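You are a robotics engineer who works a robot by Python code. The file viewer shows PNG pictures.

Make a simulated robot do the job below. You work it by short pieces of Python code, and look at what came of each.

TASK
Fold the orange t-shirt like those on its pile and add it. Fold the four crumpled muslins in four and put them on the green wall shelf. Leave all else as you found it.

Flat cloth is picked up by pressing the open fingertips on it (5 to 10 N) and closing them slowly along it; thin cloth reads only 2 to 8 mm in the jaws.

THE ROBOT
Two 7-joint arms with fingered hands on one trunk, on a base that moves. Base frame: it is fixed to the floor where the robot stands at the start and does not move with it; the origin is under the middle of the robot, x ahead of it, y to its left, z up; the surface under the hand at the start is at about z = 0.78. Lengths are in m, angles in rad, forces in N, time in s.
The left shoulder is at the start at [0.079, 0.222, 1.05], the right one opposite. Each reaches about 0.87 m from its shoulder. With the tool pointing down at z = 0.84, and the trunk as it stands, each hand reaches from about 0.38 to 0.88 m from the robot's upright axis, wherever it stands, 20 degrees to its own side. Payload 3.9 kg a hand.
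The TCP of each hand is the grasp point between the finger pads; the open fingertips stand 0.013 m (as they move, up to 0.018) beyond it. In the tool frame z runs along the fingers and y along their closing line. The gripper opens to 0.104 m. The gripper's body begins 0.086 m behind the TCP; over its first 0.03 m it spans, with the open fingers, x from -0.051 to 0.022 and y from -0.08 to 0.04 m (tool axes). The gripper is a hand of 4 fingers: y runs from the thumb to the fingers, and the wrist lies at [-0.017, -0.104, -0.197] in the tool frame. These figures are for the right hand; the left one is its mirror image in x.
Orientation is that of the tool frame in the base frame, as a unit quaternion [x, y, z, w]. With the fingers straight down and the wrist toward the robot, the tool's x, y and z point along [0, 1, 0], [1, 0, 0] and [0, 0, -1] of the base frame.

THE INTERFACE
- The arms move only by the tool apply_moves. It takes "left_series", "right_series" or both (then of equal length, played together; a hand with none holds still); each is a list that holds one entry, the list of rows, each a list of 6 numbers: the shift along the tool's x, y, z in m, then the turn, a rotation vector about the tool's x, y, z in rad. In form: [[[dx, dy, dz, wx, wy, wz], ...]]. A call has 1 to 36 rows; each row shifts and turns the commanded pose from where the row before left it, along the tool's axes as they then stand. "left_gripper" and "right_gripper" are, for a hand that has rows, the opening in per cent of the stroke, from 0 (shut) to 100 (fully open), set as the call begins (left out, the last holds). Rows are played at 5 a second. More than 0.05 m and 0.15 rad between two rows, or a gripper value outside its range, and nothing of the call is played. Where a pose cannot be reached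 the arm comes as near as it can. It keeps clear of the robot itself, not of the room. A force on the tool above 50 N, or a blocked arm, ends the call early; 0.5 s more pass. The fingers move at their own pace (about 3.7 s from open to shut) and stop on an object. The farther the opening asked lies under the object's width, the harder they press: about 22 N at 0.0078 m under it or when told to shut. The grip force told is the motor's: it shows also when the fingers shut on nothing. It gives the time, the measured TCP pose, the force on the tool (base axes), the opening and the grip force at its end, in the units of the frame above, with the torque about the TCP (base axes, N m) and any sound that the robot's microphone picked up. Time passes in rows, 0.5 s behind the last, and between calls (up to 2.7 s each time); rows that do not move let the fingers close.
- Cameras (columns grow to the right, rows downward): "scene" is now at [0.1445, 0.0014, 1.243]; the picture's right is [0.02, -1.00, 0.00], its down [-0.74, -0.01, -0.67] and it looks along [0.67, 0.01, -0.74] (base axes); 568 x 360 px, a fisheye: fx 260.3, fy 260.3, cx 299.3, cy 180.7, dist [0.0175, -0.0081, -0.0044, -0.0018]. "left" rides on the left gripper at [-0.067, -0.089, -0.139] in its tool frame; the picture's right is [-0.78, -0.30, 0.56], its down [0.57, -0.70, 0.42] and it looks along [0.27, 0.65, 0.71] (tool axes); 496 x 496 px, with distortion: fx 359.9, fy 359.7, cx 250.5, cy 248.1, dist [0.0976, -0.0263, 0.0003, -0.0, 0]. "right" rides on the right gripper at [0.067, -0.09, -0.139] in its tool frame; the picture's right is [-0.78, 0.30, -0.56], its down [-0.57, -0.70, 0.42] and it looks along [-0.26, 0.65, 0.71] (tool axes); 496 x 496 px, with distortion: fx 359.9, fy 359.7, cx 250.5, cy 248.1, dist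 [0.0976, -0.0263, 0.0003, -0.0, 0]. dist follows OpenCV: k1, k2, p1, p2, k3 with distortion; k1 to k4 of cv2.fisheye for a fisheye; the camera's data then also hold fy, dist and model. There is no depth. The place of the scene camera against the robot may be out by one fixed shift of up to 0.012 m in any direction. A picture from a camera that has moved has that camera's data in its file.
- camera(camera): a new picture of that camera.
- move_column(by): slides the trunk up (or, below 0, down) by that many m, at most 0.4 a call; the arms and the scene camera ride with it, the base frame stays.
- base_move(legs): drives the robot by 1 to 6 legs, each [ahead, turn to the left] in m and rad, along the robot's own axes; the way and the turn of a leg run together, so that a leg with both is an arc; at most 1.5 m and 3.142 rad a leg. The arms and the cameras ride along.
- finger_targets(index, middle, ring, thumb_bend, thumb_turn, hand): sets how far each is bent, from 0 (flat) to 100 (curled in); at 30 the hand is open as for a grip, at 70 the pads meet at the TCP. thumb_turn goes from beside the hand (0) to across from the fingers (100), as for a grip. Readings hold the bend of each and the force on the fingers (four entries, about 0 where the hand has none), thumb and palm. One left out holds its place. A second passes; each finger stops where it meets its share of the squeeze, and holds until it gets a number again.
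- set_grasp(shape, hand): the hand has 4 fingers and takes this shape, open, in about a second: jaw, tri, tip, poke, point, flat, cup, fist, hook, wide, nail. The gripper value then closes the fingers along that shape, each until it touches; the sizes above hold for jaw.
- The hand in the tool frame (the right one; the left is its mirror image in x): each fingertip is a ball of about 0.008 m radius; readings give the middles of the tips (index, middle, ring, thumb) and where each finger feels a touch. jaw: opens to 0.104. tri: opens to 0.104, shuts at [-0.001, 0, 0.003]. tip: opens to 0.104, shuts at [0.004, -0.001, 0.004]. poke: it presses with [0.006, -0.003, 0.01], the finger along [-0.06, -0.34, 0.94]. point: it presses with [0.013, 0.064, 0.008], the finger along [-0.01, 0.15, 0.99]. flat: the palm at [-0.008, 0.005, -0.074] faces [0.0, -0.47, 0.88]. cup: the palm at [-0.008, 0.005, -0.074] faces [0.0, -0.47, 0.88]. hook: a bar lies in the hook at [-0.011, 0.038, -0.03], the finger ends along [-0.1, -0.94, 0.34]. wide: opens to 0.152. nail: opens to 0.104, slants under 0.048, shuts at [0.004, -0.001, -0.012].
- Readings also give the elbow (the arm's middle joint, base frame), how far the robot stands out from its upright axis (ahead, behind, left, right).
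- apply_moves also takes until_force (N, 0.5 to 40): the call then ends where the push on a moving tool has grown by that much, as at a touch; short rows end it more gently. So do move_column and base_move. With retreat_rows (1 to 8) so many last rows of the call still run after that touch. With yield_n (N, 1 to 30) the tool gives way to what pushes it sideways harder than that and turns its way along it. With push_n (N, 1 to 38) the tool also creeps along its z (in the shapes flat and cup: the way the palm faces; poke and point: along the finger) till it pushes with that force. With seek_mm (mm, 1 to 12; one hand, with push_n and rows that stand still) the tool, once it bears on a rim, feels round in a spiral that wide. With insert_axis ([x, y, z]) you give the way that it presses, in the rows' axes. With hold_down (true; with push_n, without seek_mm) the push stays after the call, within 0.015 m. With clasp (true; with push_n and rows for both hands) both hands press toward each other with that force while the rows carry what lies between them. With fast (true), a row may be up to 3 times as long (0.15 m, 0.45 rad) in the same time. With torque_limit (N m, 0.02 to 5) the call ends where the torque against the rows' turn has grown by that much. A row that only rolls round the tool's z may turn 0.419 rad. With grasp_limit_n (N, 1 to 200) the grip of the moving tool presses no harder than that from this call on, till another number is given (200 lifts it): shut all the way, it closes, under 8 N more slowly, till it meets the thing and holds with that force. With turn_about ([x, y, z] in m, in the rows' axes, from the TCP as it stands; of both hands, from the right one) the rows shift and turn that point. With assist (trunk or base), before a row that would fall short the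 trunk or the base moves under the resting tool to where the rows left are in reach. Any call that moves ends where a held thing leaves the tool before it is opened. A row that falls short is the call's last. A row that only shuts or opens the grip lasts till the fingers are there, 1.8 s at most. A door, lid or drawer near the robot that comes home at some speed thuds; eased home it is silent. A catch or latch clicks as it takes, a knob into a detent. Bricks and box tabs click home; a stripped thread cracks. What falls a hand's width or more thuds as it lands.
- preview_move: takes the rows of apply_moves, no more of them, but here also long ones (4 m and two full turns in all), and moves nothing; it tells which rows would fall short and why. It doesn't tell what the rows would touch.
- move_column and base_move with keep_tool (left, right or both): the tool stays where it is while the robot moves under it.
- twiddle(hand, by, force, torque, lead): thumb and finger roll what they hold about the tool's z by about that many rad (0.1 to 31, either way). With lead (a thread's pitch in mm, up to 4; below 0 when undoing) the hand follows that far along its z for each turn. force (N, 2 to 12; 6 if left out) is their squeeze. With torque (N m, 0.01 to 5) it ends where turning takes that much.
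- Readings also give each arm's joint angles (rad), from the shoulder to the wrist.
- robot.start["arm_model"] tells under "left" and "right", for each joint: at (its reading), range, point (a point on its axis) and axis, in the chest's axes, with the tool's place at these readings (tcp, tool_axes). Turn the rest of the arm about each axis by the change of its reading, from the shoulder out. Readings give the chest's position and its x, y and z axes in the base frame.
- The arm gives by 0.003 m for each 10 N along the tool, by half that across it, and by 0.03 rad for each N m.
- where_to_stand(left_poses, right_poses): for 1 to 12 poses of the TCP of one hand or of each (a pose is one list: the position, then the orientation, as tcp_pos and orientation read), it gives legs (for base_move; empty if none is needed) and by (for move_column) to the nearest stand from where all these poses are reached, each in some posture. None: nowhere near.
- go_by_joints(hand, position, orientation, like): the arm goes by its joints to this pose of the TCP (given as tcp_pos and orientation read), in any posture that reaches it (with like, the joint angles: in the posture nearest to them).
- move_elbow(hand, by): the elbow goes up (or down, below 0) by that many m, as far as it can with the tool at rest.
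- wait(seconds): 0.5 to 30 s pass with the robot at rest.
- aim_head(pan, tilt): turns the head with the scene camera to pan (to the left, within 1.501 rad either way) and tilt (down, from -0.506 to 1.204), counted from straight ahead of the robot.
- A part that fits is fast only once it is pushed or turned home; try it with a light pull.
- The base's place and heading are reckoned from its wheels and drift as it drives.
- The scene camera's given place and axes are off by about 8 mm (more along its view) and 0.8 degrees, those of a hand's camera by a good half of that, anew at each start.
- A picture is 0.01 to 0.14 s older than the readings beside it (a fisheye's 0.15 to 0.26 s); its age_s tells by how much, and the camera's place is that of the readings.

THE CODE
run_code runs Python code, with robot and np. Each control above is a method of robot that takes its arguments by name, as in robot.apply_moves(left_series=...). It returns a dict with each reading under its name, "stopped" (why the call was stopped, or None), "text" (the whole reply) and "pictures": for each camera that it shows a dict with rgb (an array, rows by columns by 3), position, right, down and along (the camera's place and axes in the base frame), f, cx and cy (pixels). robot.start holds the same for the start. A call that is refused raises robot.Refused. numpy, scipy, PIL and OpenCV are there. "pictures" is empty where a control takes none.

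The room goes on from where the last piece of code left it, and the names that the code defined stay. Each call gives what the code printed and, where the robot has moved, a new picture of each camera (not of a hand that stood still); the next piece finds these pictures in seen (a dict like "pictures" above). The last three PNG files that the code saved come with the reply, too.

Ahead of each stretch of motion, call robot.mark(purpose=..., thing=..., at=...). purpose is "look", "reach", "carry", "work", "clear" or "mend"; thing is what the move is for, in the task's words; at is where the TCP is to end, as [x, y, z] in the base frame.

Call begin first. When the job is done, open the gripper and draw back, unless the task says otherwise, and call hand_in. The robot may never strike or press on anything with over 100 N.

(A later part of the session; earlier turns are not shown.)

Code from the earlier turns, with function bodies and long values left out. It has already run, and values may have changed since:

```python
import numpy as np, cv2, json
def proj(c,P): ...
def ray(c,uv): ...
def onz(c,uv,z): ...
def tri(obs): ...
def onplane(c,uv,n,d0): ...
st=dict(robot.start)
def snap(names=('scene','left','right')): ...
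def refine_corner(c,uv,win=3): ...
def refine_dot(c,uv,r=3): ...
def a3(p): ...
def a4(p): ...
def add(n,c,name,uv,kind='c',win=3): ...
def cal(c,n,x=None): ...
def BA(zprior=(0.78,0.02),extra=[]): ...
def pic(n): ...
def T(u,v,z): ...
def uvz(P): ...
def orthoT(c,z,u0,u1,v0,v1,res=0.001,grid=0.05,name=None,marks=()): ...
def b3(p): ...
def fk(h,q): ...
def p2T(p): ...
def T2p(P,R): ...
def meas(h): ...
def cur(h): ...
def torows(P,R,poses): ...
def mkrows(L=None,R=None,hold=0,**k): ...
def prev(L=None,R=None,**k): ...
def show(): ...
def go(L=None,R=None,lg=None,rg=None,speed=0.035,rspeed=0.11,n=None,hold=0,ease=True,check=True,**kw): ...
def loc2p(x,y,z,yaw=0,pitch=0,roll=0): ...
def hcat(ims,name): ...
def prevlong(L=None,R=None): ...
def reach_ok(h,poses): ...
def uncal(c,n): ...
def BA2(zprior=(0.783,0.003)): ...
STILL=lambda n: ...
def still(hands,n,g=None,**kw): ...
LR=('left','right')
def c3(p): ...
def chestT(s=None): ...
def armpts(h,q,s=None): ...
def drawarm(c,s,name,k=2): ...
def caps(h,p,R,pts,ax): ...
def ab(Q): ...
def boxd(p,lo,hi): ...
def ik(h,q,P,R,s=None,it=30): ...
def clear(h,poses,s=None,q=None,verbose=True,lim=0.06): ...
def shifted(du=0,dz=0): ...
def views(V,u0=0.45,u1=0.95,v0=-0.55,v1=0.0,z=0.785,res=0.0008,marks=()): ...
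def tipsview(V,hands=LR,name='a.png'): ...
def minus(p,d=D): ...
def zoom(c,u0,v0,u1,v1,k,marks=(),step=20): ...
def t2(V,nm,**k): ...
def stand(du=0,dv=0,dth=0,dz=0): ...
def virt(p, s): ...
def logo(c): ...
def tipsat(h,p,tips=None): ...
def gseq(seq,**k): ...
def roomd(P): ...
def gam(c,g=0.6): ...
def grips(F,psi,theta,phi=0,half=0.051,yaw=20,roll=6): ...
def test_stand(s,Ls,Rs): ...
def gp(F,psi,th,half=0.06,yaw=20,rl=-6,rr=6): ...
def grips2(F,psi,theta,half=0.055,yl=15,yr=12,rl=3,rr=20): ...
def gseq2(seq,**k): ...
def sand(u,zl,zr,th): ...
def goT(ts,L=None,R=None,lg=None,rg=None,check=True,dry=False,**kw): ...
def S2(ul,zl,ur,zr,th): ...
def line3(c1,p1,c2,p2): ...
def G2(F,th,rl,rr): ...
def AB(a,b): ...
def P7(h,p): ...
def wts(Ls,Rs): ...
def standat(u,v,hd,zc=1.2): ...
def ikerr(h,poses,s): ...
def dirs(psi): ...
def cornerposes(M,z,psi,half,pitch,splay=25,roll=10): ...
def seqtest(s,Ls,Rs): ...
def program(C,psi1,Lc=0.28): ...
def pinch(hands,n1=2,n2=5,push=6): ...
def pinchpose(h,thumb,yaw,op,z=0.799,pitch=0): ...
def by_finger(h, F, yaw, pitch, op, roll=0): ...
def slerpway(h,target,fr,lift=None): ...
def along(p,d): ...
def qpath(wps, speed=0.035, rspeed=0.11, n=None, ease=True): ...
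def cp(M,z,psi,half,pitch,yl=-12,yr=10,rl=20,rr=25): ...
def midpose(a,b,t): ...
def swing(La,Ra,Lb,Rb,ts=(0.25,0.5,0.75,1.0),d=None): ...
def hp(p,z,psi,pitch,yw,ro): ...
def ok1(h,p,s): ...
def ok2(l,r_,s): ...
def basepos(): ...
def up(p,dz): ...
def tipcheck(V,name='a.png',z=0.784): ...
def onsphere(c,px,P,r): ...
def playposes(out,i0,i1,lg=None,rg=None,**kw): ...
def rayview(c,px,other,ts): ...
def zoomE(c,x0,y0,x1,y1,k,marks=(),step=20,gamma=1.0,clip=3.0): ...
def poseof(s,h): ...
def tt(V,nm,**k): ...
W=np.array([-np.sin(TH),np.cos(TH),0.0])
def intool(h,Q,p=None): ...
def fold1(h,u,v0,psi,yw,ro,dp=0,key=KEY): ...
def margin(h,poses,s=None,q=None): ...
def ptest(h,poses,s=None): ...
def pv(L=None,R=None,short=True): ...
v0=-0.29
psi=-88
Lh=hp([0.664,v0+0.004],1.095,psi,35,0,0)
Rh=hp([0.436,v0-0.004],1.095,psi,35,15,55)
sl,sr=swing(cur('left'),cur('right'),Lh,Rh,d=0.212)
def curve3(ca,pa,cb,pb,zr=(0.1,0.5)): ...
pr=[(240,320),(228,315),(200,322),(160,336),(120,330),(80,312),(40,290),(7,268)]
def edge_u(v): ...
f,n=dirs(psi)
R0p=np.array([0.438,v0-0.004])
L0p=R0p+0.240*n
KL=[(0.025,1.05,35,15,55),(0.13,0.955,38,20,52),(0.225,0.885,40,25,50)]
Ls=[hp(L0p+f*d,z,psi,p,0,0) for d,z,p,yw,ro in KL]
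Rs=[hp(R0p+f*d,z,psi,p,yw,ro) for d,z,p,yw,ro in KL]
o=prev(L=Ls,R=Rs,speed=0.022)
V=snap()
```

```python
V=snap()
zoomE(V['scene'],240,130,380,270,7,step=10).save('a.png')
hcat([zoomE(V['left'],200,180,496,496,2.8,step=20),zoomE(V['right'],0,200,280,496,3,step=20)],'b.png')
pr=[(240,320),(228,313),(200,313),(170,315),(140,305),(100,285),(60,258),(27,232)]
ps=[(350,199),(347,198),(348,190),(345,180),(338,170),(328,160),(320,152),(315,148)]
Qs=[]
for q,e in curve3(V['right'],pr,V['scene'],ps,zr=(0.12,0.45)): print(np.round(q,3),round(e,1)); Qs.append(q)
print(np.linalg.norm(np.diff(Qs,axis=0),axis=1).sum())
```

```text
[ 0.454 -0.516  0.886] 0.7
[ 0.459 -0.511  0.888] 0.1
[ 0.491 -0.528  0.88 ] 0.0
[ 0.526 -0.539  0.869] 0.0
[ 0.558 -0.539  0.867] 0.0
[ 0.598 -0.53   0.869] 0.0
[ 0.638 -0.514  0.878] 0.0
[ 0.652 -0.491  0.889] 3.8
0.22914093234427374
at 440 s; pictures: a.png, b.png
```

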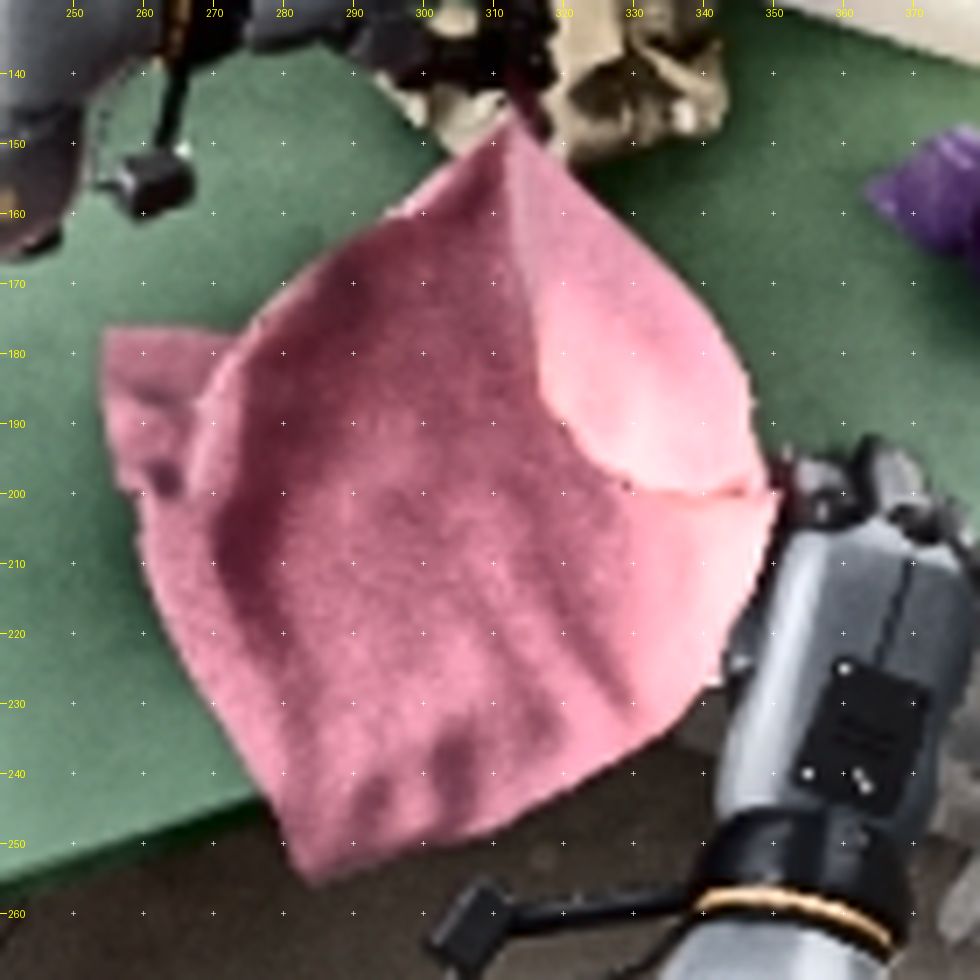

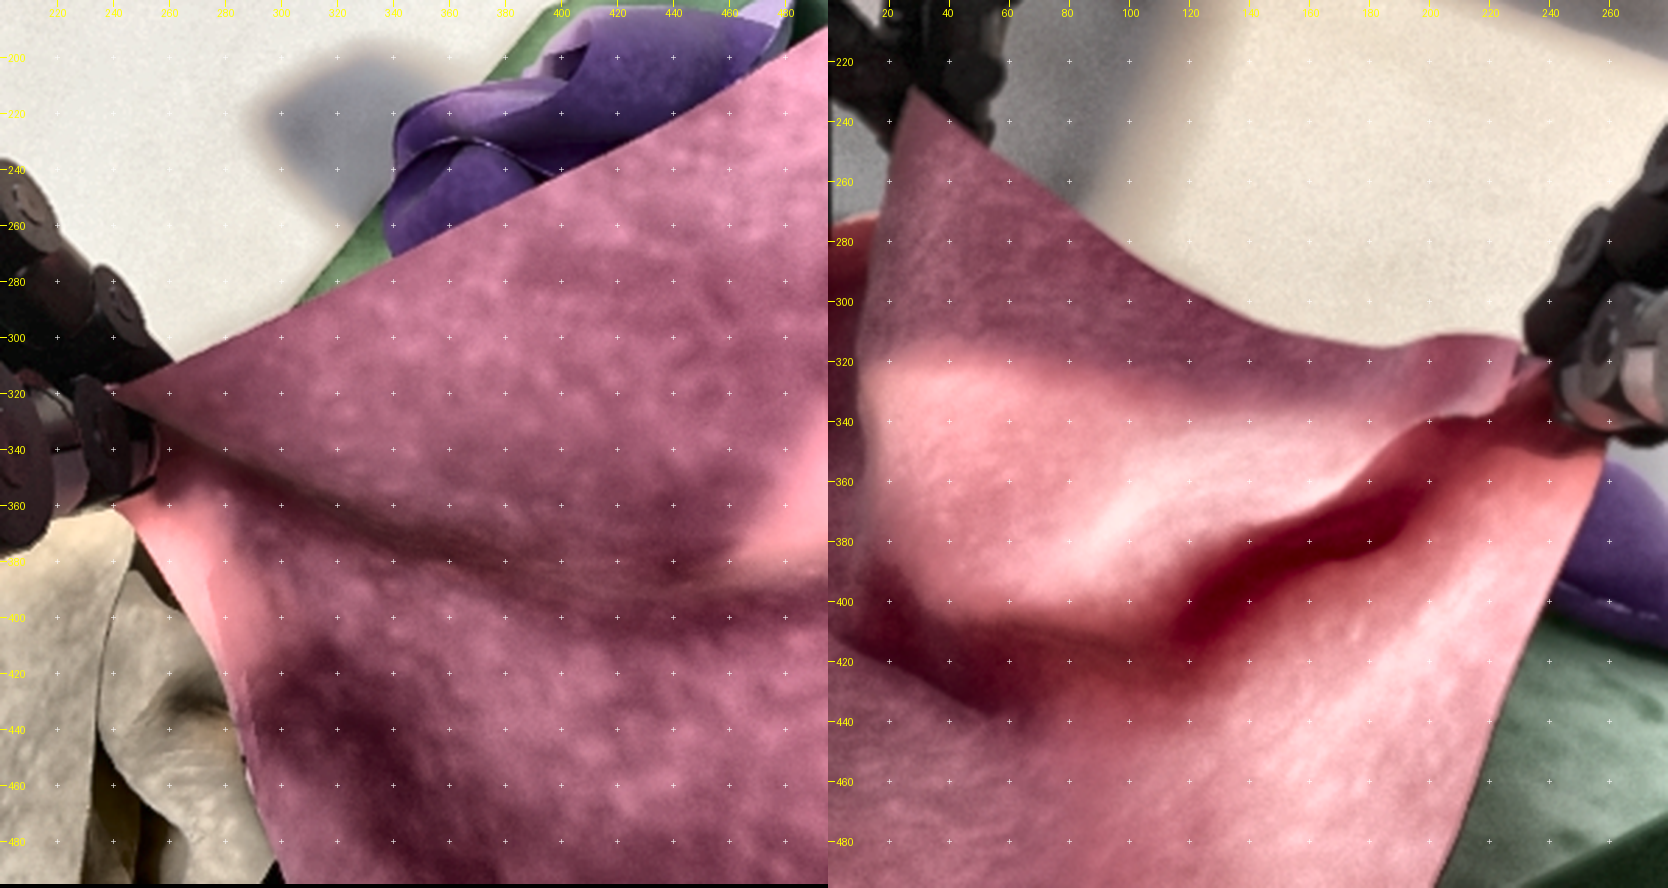

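```python
L1=hp(L0p+f*0.262+n*0.016,0.872,psi,36,0,0); R1=hp(R0p+f*0.265+n*0.002,0.872,psi,38,22,48)
o=prev(L=[L1],R=[R1],speed=0.015); clear('left',o['left'])
go(L=[L1],R=[R1],speed=0.015)
V=snap(); show()
orthoT(V['scene'],0.783,0.35,0.85,-0.67,-0.17,0.0007,0.05,'a.png',())
zoomE(V['scene'],250,120,390,260,6,step=10).save('b.png')
```

```text
5 rows: ['left hand would fall short: row 3, 4 (row 3: the arm is stretched; short by 0.004 m and 0.0 rad; the last pose is in reach with the trunk moved by -0.05 m; with assist the robot looks for a place from which the rows are in reach)']
left ikerr 0.045 {}
Traceback (most recent call last):
  File "code213", line 4, in <module>
    go(L=[L1],R=[R1],speed=0.015)
    ~~^^^^^^^^^^^^^^^^^^^^^^^^^^^
  File "code14", line 54, in go
    if 'fall short' in t: raise Exception(t)
                          ^^^^^^^^^^^^^^^^^^
Exception: left hand would fall short: row 3, 4 (row 3: the arm is stretched; short by 0.004 m and 0.0 rad; the last pose is in reach with the trunk moved by -0.05 m; with assist the robot looks for a place from which the rows are in reach)
left fingertips at the last pose, as now bent (base frame): [[0.847, -0.272, 0.871], [0.864, -0.266, 0.87], [0.878, -0.254, 0.872], [0.853, -0.262, 0.868]]
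right fingertips at the last pose, as now bent (base frame): [[0.627, -0.362, 0.878], [0.619, -0.376, 0.869], [0.609, -0.391, 0.862], [0.619, -0.366, 0.871]]
at 440 s; pictures: scene
```

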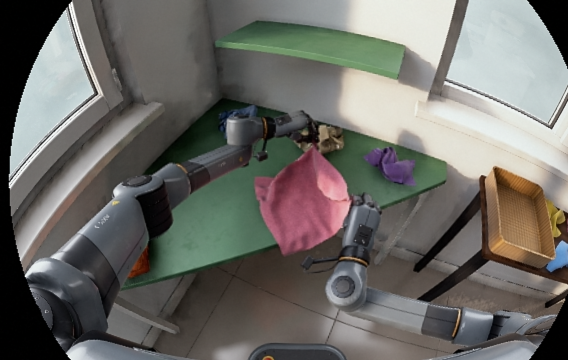

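```python
L1=hp(L0p+f*0.262+n*0.016,0.872,psi,40,14,2)
o=prev(L=[L1],R=[R1],speed=0.015); clear('left',o['left'])
go(L=[L1],R=[R1],speed=0.015)
V=snap(); show()
orthoT(V['scene'],0.783,0.35,0.85,-0.67,-0.17,0.0007,0.05,'a.png',())
zoomE(V['scene'],250,120,390,260,6,step=10).save('b.png')
```

```text
5 rows: ['every row is in reach']
left ikerr 0.000 {}
left [  0.7039  -0.547    0.8722 -69.9859  39.3848  -9.4389] F [0.5, 0.2, 0.4] open 0.0 grip 21.9 ff [0.0, 0.0, 0.0, 0.1, 0.1, 0.0] elb [ 0.415 -0.143  1.061] q [1.026, 0.237, -1.232, 0.466, 0.017, 0.586, 1.199]
right [  0.4492  -0.5587   0.8717 -63.7232  52.3137  30.5367] F [0.4, -0.4, -0.2] open 0.0 grip 22.2 ff [0.0, 0.0, 0.1, 0.0, 0.0, 0.1] elb [ 0.001 -0.643  0.974] q [0.155, 0.74, -1.094, 1.798, -1.204, -1.41, 2.26]
clock 441.9 chest [0.1001, -0.2036, 1.1994] base [0.1006, -0.2045, -0.006]
at 442 s; pictures: scene, right, left, a.png, b.png
```

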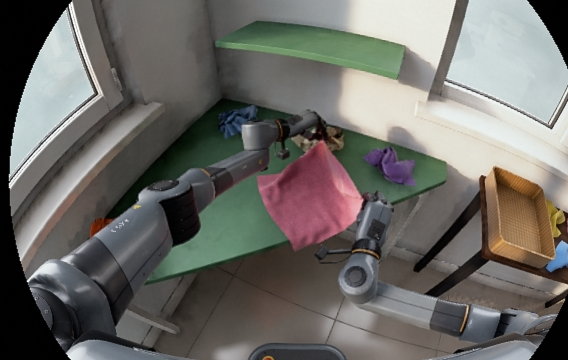

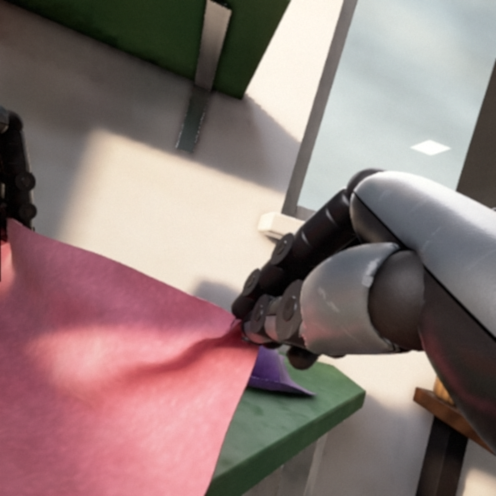

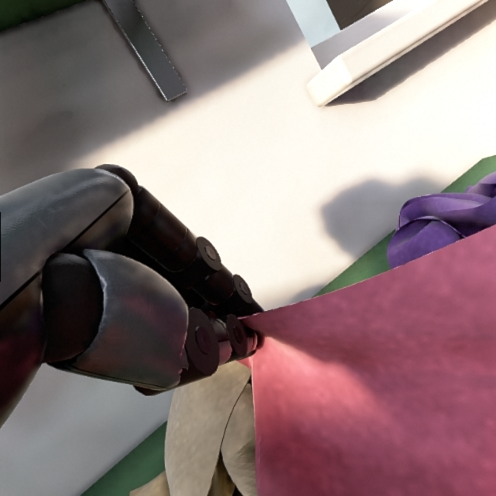

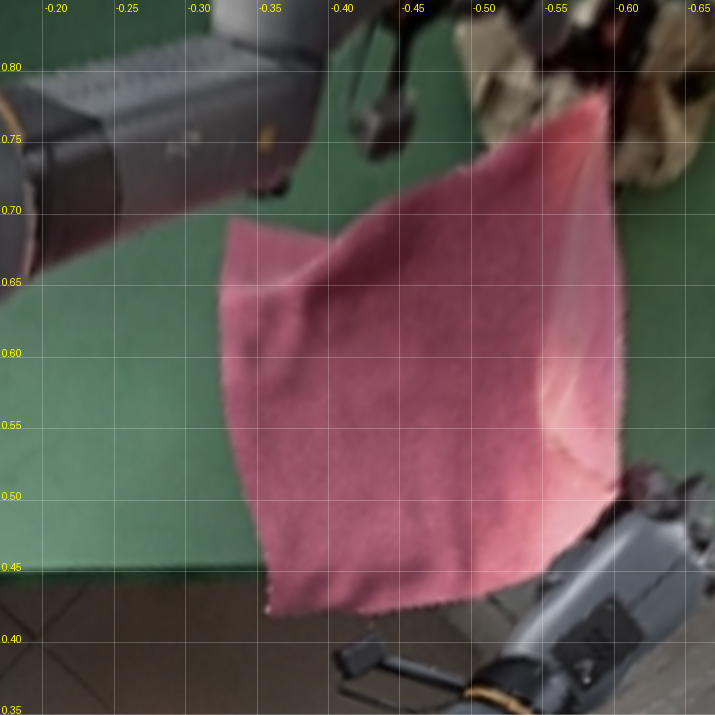

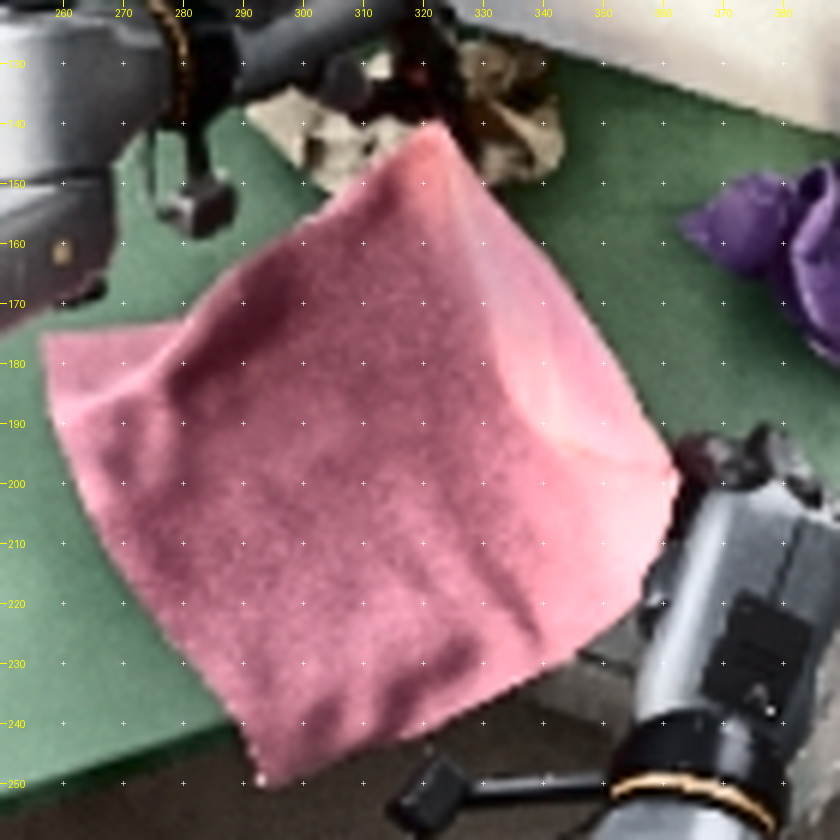

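```python
robot.mark(purpose='mend',thing='pink muslin',at=list(T(*(R0p+f*0.12),1.02)))
L1=hp(L0p+f*0.115+n*0.016,1.025,psi,32,6,0); R1=hp(R0p+f*0.125+n*0.001,1.025,psi,35,18,50)
o=prev(L=[L1],R=[R1],speed=0.03); clear('left',o['left']); clear('right',o['right'])
go(L=[L1],R=[R1],speed=0.03)
V=snap(); show()
orthoT(V['scene'],0.783,0.35,0.85,-0.67,-0.17,0.0007,0.05,'a.png',())
zoomE(V['scene'],230,90,390,260,5.5,step=10).save('b.png')
```

```text
10 rows: ['every row is in reach']
left ikerr 0.000 {}
right ikerr 0.000 {}
left [  0.6978  -0.4001   1.0255 -80.7664  31.7265  -3.7457] F [0.7, -0.1, 0.4] open 0.0 grip 22.2 ff [0.0, 0.0, 0.0, 0.0, 0.1, 0.0] elb [0.457 0.041 1.178] q [1.178, 1.009, -1.368, 1.26, -0.227, 0.59, 1.655]
right [  0.4436  -0.418    1.0255 -70.5374  47.8179  38.2882] F [0.9, -0.6, -0.2] open 0.0 grip 22.1 ff [0.1, 0.0, 0.1, 0.0, 0.1, 0.1] elb [ 0.068 -0.559  0.931] q [0.26, 0.358, -1.161, 2.068, -1.237, -1.672, 1.758]
clock 444.7 chest [0.1002, -0.2034, 1.1986] base [0.1006, -0.2045, -0.006]
at 445 s; pictures: scene, right, left, a.png, b.png
```

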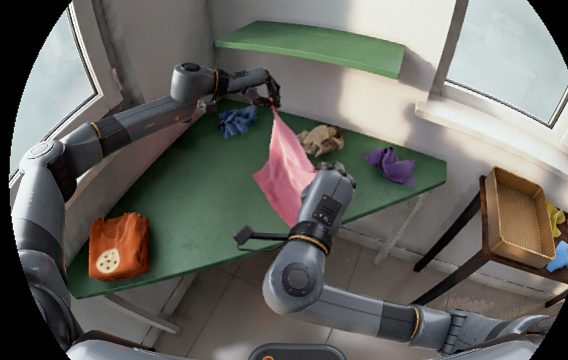

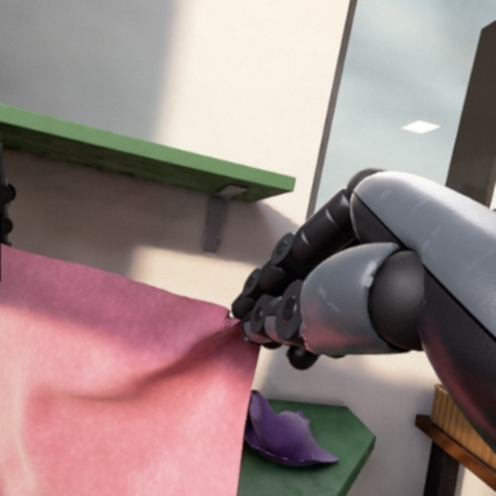

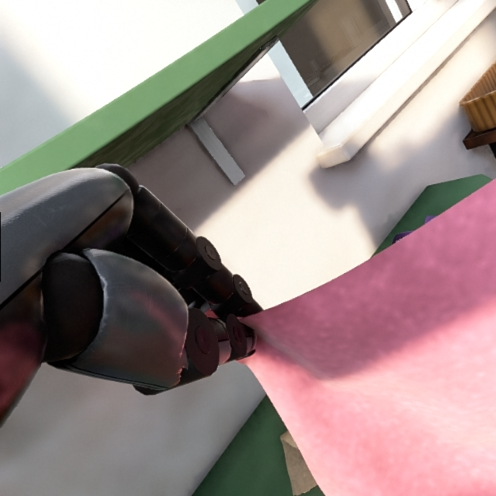

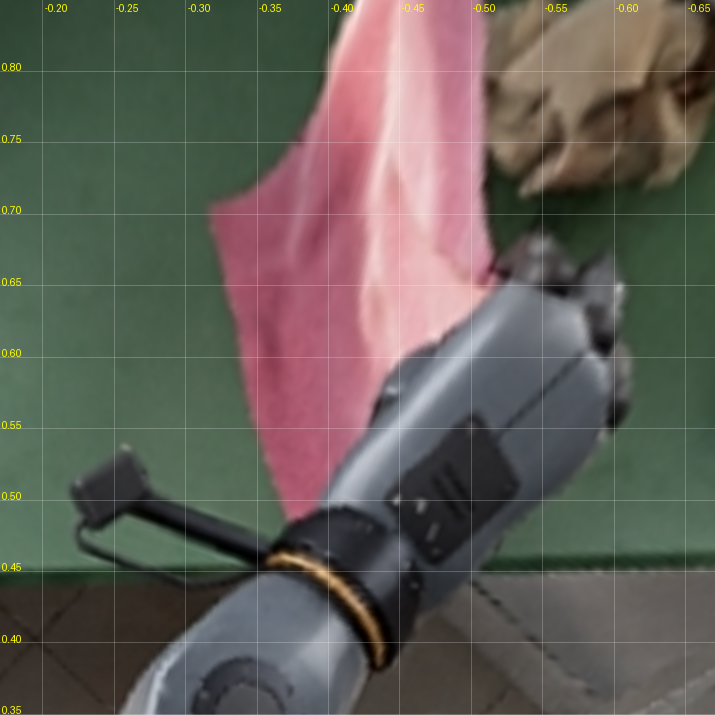

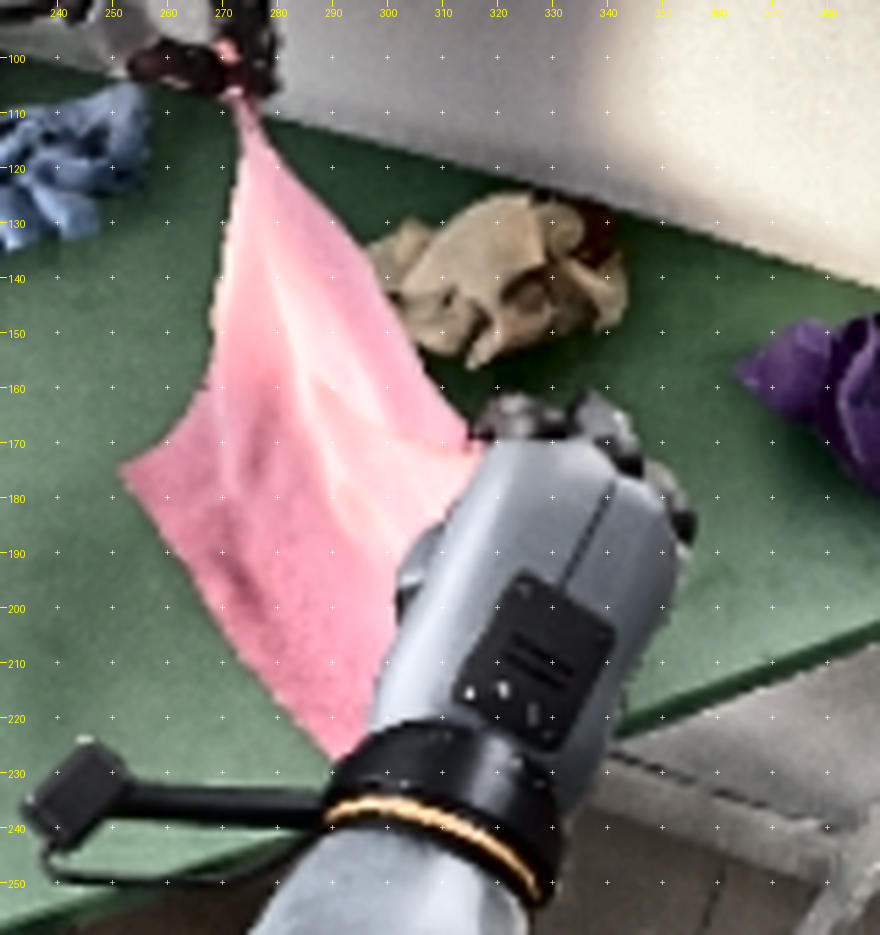

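```python
robot.mark(purpose='work',thing='pink muslin',at=list(T(*(R0p+f*0.24),0.878)))
Ls=[hp(L0p+f*0.185+n*0.016,0.945,psi,36,10,0),hp(L0p+f*0.252+n*0.016,0.878,psi,40,14,2)]
Rs=[hp(R0p+f*0.185+n*0.001,0.945,psi,36,20,50),hp(R0p+f*0.248+n*0.001,0.878,psi,38,22,48)]
o=prev(L=Ls,R=Rs,speed=0.022)
go(L=Ls,R=Rs,speed=0.022)
V=snap(); show()
orthoT(V['scene'],0.783,0.35,0.85,-0.67,-0.17,0.0007,0.05,'a.png',())
zoomE(V['scene'],240,120,390,260,6,step=10).save('b.png')
```

```text
12 rows: ['every row is in reach']
left [  0.7023  -0.5372   0.8776 -70.1235  38.9535  -9.599 ] F [0.6, 0.3, 0.5] open 0.0 grip 22.3 ff [0.1, 0.0, 0.0, 0.0, 0.0, 0.0] elb [ 0.423 -0.12   1.061] q [1.002, 0.318, -1.218, 0.595, -0.024, 0.541, 1.236]
right [  0.4476  -0.5425   0.8769 -64.2438  52.1076  31.1109] F [0.4, -0.3, -0.4] open 0.0 grip 22.3 ff [0.0, 0.0, 0.0, 0.0, 0.1, 0.0] elb [ 0.004 -0.636  0.968] q [0.159, 0.71, -1.112, 1.817, -1.211, -1.44, 2.227]
clock 447.9 chest [0.1001, -0.2038, 1.1987] base [0.1006, -0.2045, -0.006]
at 448 s; pictures: scene, right, left, a.png, b.png
```

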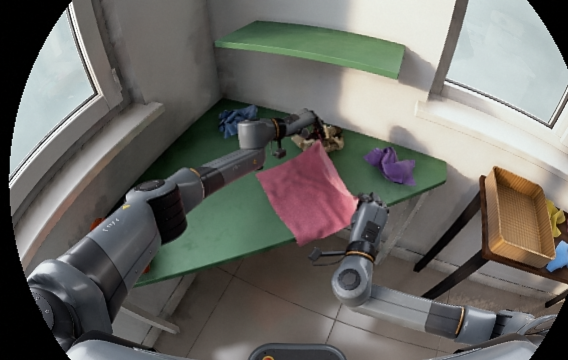

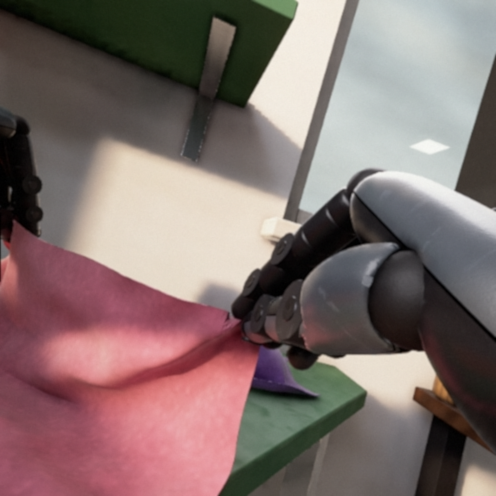

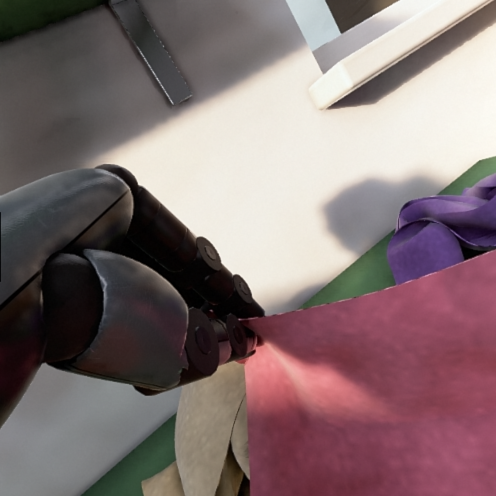

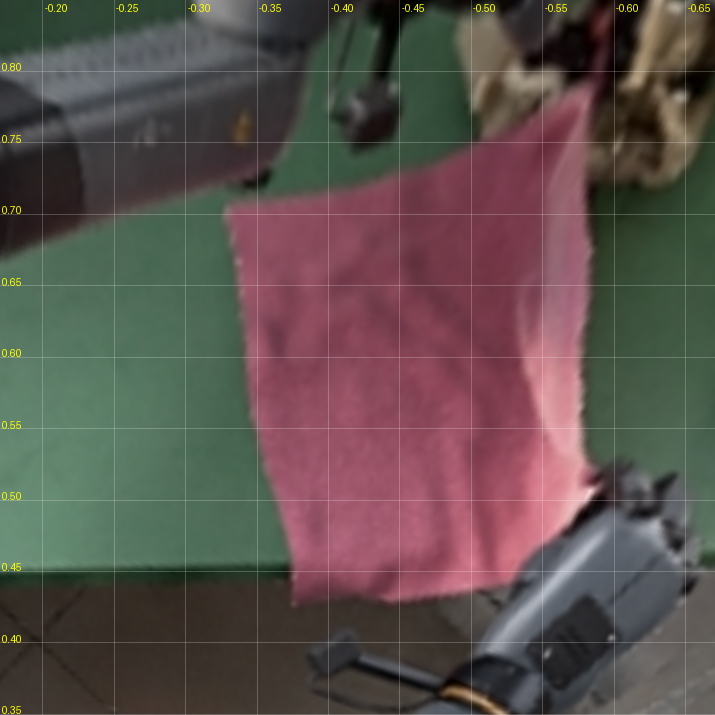

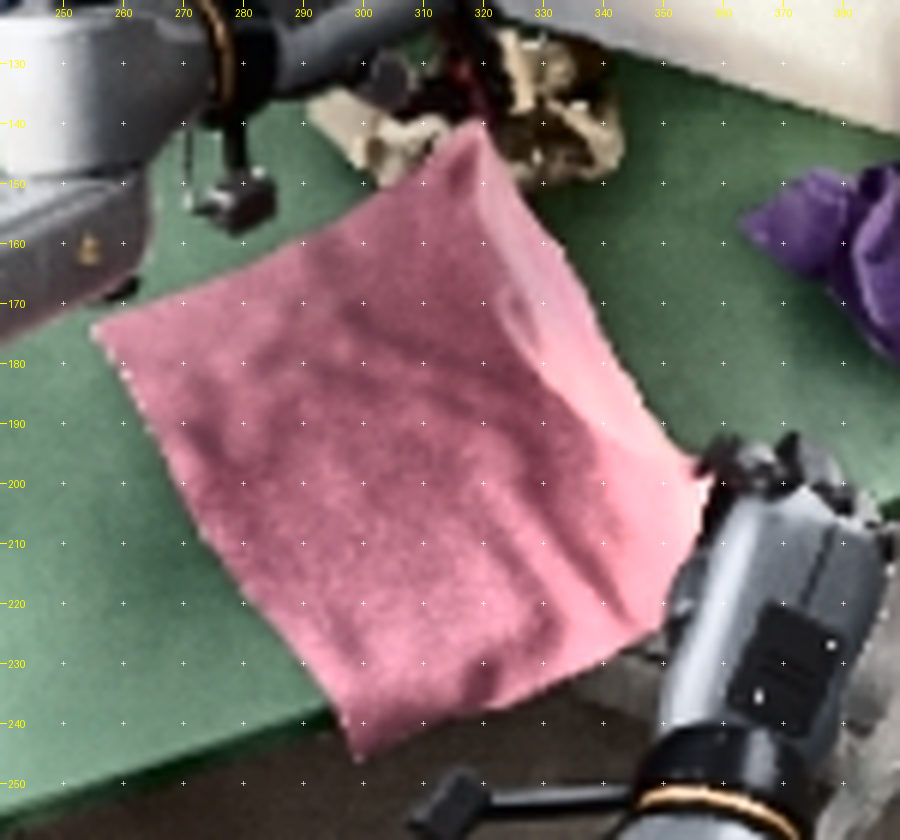

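```python
ps=-81; f,n=dirs(ps)
Rb=np.array([0.426,-0.372]); Lb=Rb+0.253*n
KR=[(0.135,0.90,38),(0.07,0.874,40),(0.02,0.832,43),(-0.006,0.803,45)]
Ls=[hp(Lb+f*d,z,ps,p,yw,0) for (d,z,p),yw in zip(KR,(4,0,-3,-4))]
Rs=[hp(Rb+f*d,z,ps,p,yw,46) for (d,z,p),yw in zip(KR,(22,22,24,24))]
print(np.round(Ls,3),np.round(Rs,3))
o=prev(L=Ls,R=Rs,speed=0.02); clear('left',o['left']); clear('right',o['right'])
print(np.round(tipsat('left',Ls[-1]),3),np.round(tipsat('right',Rs[-1]),3))
```

```text
[[  0.697  -0.466   0.9   -75.929  37.891  -3.12 ]
 [  0.687  -0.402   0.874 -81.     40.     -0.   ]
 [  0.679  -0.352   0.832 -85.099  42.927   2.794]
 [  0.675  -0.326   0.803 -86.648  44.861   3.99 ]] [[  0.447  -0.505   0.9   -56.26   51.552  28.316]
 [  0.437  -0.441   0.874 -55.148  53.361  26.914]
 [  0.429  -0.392   0.832 -49.911  56.826  21.801]
 [  0.425  -0.366   0.803 -48.24   58.524  19.823]]
15 rows: ['every row is in reach']
left ikerr 0.000 {'table': (0.014, 'wrist', 14)}
right ikerr 0.000 {}
[[ 0.668 -0.333  0.803]
 [ 0.687 -0.332  0.802]
 [ 0.704 -0.324  0.804]
 [ 0.677 -0.325  0.799]] [[ 0.436 -0.365  0.808]
 [ 0.424 -0.378  0.802]
 [ 0.411 -0.391  0.798]
 [ 0.427 -0.368  0.803]]
at 449 s; pictures: scene
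```

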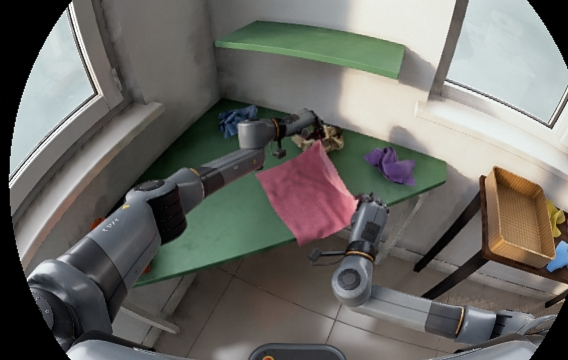

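```python
Ls=[hp(Lb+f*d,z,ps,p,yw,0) for (d,z,_),yw,p in zip(KR,(4,0,-3,-4),(38,38,39,40))]
o=prev(L=Ls,R=Rs,speed=0.02); clear('left',o['left'])
robot.mark(purpose='work',thing='pink muslin',at=list(T(*Rs[-1][:3])))
go(L=Ls,R=Rs,speed=0.02)
V=snap(); show()
orthoT(V['scene'],0.79,0.35,0.85,-0.67,-0.17,0.0007,0.05,'a.png',())
hcat([zoomE(V[h],0,100,496,496,1.7,step=40) for h in LR],'b.png')
```

```text
15 rows: ['every row is in reach']
left ikerr 0.000 {'table': (0.031, 'wrist', 14)}
left [  0.674   -0.3269   0.8027 -85.9937  39.8453   3.2878] F [0.9, 0.0, 0.7] open 0.0 grip 22.3 ff [0.0, 0.1, 0.0, 0.0, 0.0, 0.1] elb [0.394 0.042 1.031] q [0.627, 0.752, -1.079, 0.97, -0.122, 0.787, 0.941]
right [  0.4247  -0.3656   0.8039 -48.0329  58.251   19.5406] F [0.6, -0.6, -0.3] open 0.0 grip 21.6 ff [0.0, 0.0, 0.0, 0.0, 0.0, 0.1] elb [ 0.042 -0.533  0.919] q [0.169, 0.304, -1.375, 1.412, -1.452, -1.585, 2.171]
clock 452.0 chest [0.1001, -0.2034, 1.1988] base [0.1006, -0.2045, -0.006]
at 452 s; pictures: scene, right, left, a.png, b.png
```

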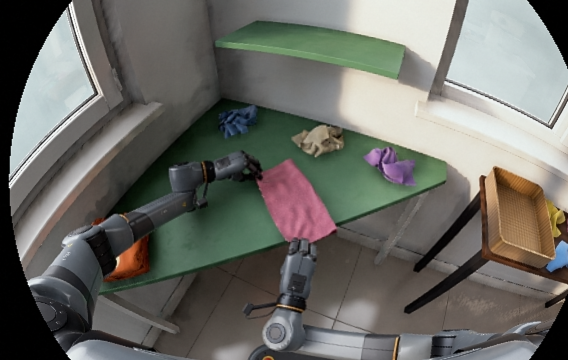

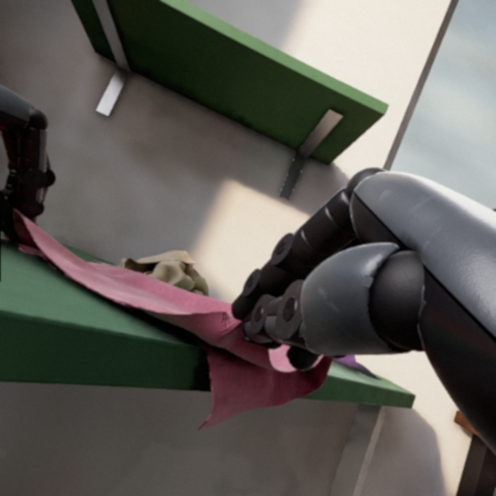

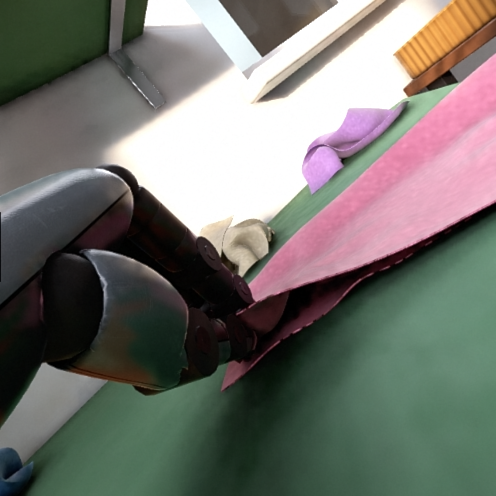

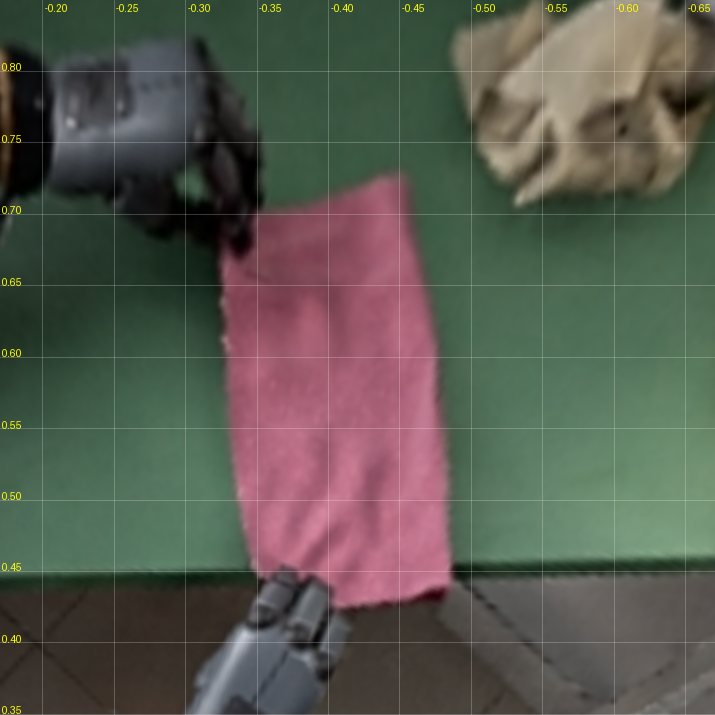

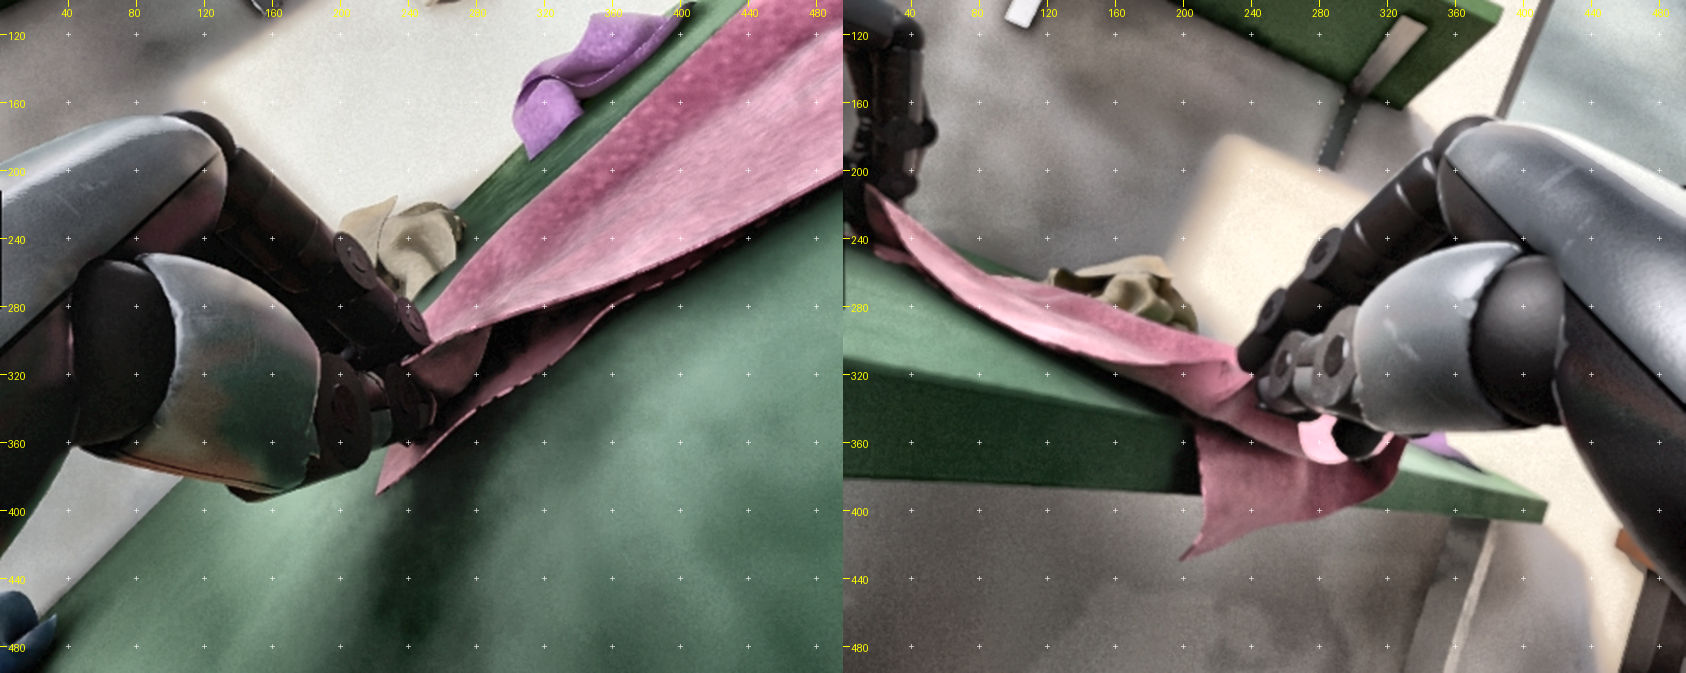

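```python
def onv(c,px,v):
    d=uvz(ray(c,[px])[0]); o_=uvz(c['position']); return o_+d*(v-o_[1])/d[1]
def onu(c,px,u):
    d=uvz(ray(c,[px])[0]); o_=uvz(c['position']); return o_+d*(u-o_[0])/d[0]
print(np.round(uvz(V['right']['position']),3))
print('edge top', np.round(uvz(onz(V['right'],[(5,310),(100,328),(205,350)],0.78)),3))
print('edge', [np.round(onu(V['right'],p,0.456),3) for p in [(5,310),(207,350),(5,382),(207,390)]])
for v in(-0.35,-0.36,-0.37): print([np.round(onv(V['right'],p,v),3) for p in [(207,350),(212,405),(201,429)]])
for th in(58,65,72):
  for k in (dict(half=0.052,yl=15,yr=12,rl=3,rr=20),dict(half=0.052,yl=20,yr=20,rl=6,rr=6),dict(half=0.052,yl=15,yr=10,rl=15,rr=15),dict(half=0.052,yl=20,yr=5,rl=15,rr=15),dict(half=0.052,yl=25,yr=0,rl=20,rr=10)):
    r=[]
    for F in((0.39,-0.415,0.765),(0.46,-0.415,0.765),(0.445,-0.415,0.785)):
        g=grips2(F,2,th,**k); r.append(ok2(g['left'],g['right'],st))
    print(th,k,r)
```

```text
[ 0.315 -0.215  0.813]
edge top [[ 0.45  -0.267  0.78 ]
 [ 0.453 -0.304  0.78 ]
 [ 0.456 -0.373  0.78 ]]
edge [array([ 0.456, -0.27 ,  0.778]), array([ 0.456, -0.374,  0.78 ]), array([ 0.456, -0.282,  0.754]), array([ 0.456, -0.389,  0.758])]
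[array([ 0.435, -0.35 ,  0.785]), array([ 0.419, -0.35 ,  0.767]), array([ 0.419, -0.35 ,  0.756])]
[array([ 0.443, -0.36 ,  0.783]), array([ 0.426, -0.36 ,  0.763]), array([ 0.427, -0.36 ,  0.752])]
[array([ 0.452, -0.37 ,  0.781]), array([ 0.434, -0.37 ,  0.76 ]), array([ 0.435, -0.37 ,  0.748])]
58 {'half': 0.052, 'yl': 15, 'yr': 12, 'rl': 3, 'rr': 20} ['ok', 'r0.006p', 'ok']
58 {'half': 0.052, 'yl': 20, 'yr': 20, 'rl': 6, 'rr': 6} ['ok', 'ok', 'ok']
58 {'half': 0.052, 'yl': 15, 'yr': 10, 'rl': 15, 'rr': 15} ['ok', 'ok', 'ok']
58 {'half': 0.052, 'yl': 20, 'yr': 5, 'rl': 15, 'rr': 15} ['ok', 'ok', 'ok']
58 {'half': 0.052, 'yl': 25, 'yr': 0, 'rl': 20, 'rr': 10} ['ok', 'ok', 'ok']
65 {'half': 0.052, 'yl': 15, 'yr': 12, 'rl': 3, 'rr': 20} ['ok', 'r0.006p', 'ok']
65 {'half': 0.052, 'yl': 20, 'yr': 20, 'rl': 6, 'rr': 6} ['ok', 'ok', 'ok']
65 {'half': 0.052, 'yl': 15, 'yr': 10, 'rl': 15, 'rr': 15} ['ok', 'ok', 'ok']
65 {'half': 0.052, 'yl': 20, 'yr': 5, 'rl': 15, 'rr': 15} ['ok', 'ok', 'ok']
65 {'half': 0.052, 'yl': 25, 'yr': 0, 'rl': 20, 'rr': 10} ['ok', 'ok', 'ok']
72 {'half': 0.052, 'yl': 15, 'yr': 12, 'rl': 3, 'rr': 20} ['ok', 'r0.004p', 'ok']
72 {'half': 0.052, 'yl': 20, 'yr': 20, 'rl': 6, 'rr': 6} ['ok', 'ok', 'ok']
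72 {'half': 0.052, 'yl': 15, 'yr': 10, 'rl': 15, 'rr': 15} ['ok', 'ok', 'ok']
72 {'half': 0.052, 'yl': 20, 'yr': 5, 'rl': 15, 'rr': 15} ['ok', 'ok', 'ok']
72 {'half': 0.052, 'yl': 25, 'yr': 0, 'rl': 20, 'rr': 10} ['ok', 'ok', 'ok']
at 452 s; pictures: scene
```

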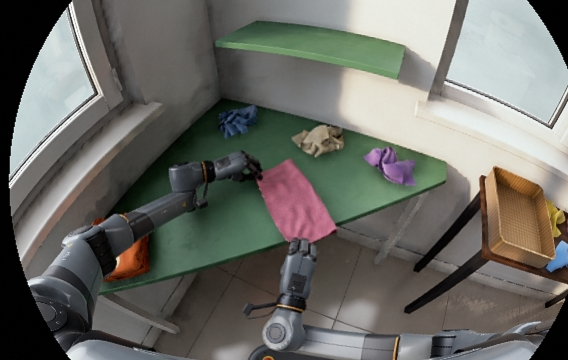

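```python
V=snap()
hcat([zoomE(V['left'],200,160,496,410,3.2,step=20,clip=5),zoomE(V['right'],0,190,340,440,3.2,step=20,clip=5)],'b.png')
print('bottom L',np.round(uvz(onz(V['left'],[(222,390),(270,345),(320,320),(360,285),(420,252),(494,210)],0.783)),3))
print('bottom R',np.round(uvz(onz(V['right'],[(2,245),(40,260),(80,285),(120,303),(170,328),(205,350)],0.783)),3))
pr=[(15,210),(25,235),(50,260),(80,283),(120,300),(170,313),(195,332),(215,347)]
for q,e in curve3(V['left'],[(260,302),(300,286),(360,266),(420,242),(494,204)],V['right'],pr,zr=(0.1,0.25)): print(np.round(q,3),round(e,1))
orthoT(V['scene'],0.785,0.38,0.76,-0.53,-0.27,0.0005,0.02,'a.png',())
```

```text
bottom L [[ 0.7   -0.324  0.783]
 [ 0.671 -0.339  0.783]
 [ 0.639 -0.334  0.783]
 [ 0.616 -0.344  0.783]
 [ 0.587 -0.34   0.783]
 [ 0.557 -0.339  0.783]]
bottom R [[ 0.608 -0.307  0.783]
 [ 0.593 -0.327  0.783]
 [ 0.532 -0.329  0.783]
 [ 0.509 -0.345  0.783]
 [ 0.474 -0.358  0.783]
 [ 0.443 -0.358  0.783]]
[ 0.648 -0.316  0.811] 5.2
[ 0.627 -0.31   0.81 ] 2.4
[ 0.604 -0.306  0.805] 0.0
[ 0.585 -0.367  0.776] 0.0
[ 0.554 -0.351  0.78 ] 0.1
at 452 s; pictures: a.png
```

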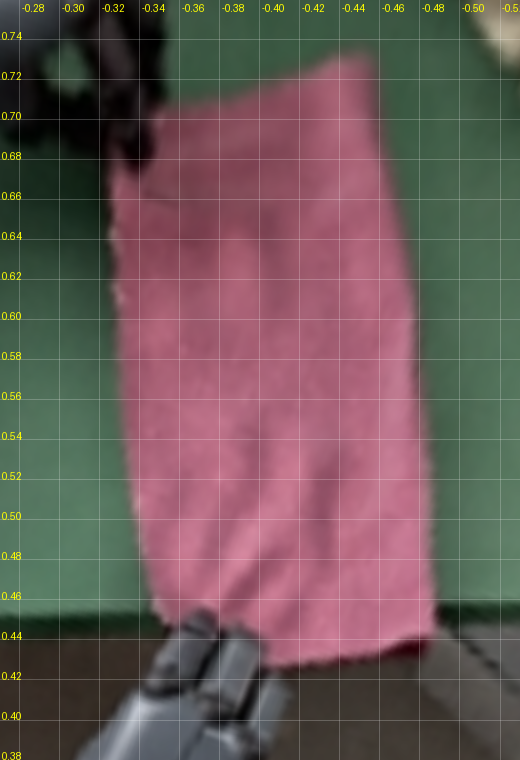

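```python
L1=np.array(cur('left')); R1=np.array(cur('right'))
La=L1.copy(); La[:2]+=f*0.004; La[2]+=0.012; Ra=R1.copy(); Ra[:2]+=f*0.012-n*0.003; Ra[2]+=0.015
Lb_=L1.copy(); Lb_[:2]+=f*0.005; Lb_[2]+=0.001; Rb_=R1.copy(); Rb_[:2]+=f*0.019-n*0.003; Rb_[2]-=0.004
go(L=[La,Lb_],R=[Ra,Rb_],n=5)
robot.mark(purpose='clear',thing='pink muslin',at=list(T(0.39,-0.40,0.80)))
still(['left','right'],1,g=22)
Lc=Lb_.copy(); Lc[:2]-=f*0.035; Lc[2]+=0.012
Rc=Rb_.copy(); Rc[:2]+=np.array([-0.035,0.008]); Rc[2]-=0.002
go(L=[Lc],R=[Rc],n=4,lg=30,rg=40)
V=snap(); show()
orthoT(V['scene'],0.785,0.38,0.76,-0.53,-0.27,0.0005,0.02,'a.png',())
hcat([zoomE(V[h],0,100,496,496,1.7,step=40) for h in LR],'b.png')
```

```text
left [  0.6697  -0.297    0.8137 -86.1311  39.8506   3.3383] F [1.0, 0.0, 0.2] open 0.0352 grip 0.0 ff [0.0, 0.0, 0.0, 0.1, 0.0, 0.0] elb [0.387 0.07  1.039] q [0.579, 0.846, -1.049, 1.068, -0.129, 0.792, 0.955]
right [  0.3898  -0.3763   0.7979 -47.8118  58.0152  19.4303] F [0.6, -0.3, -0.1] open 0.0393 grip 0.0 ff [0.1, 0.0, 0.0, 0.0, 0.0, 0.0] elb [ 0.016 -0.548  0.922] q [0.11, 0.382, -1.398, 1.482, -1.491, -1.609, 2.192]
clock 456.0 chest [0.1002, -0.2034, 1.1988] base [0.1006, -0.2045, -0.006]
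at 456 s; pictures: scene, right, left, a.png, b.png
```

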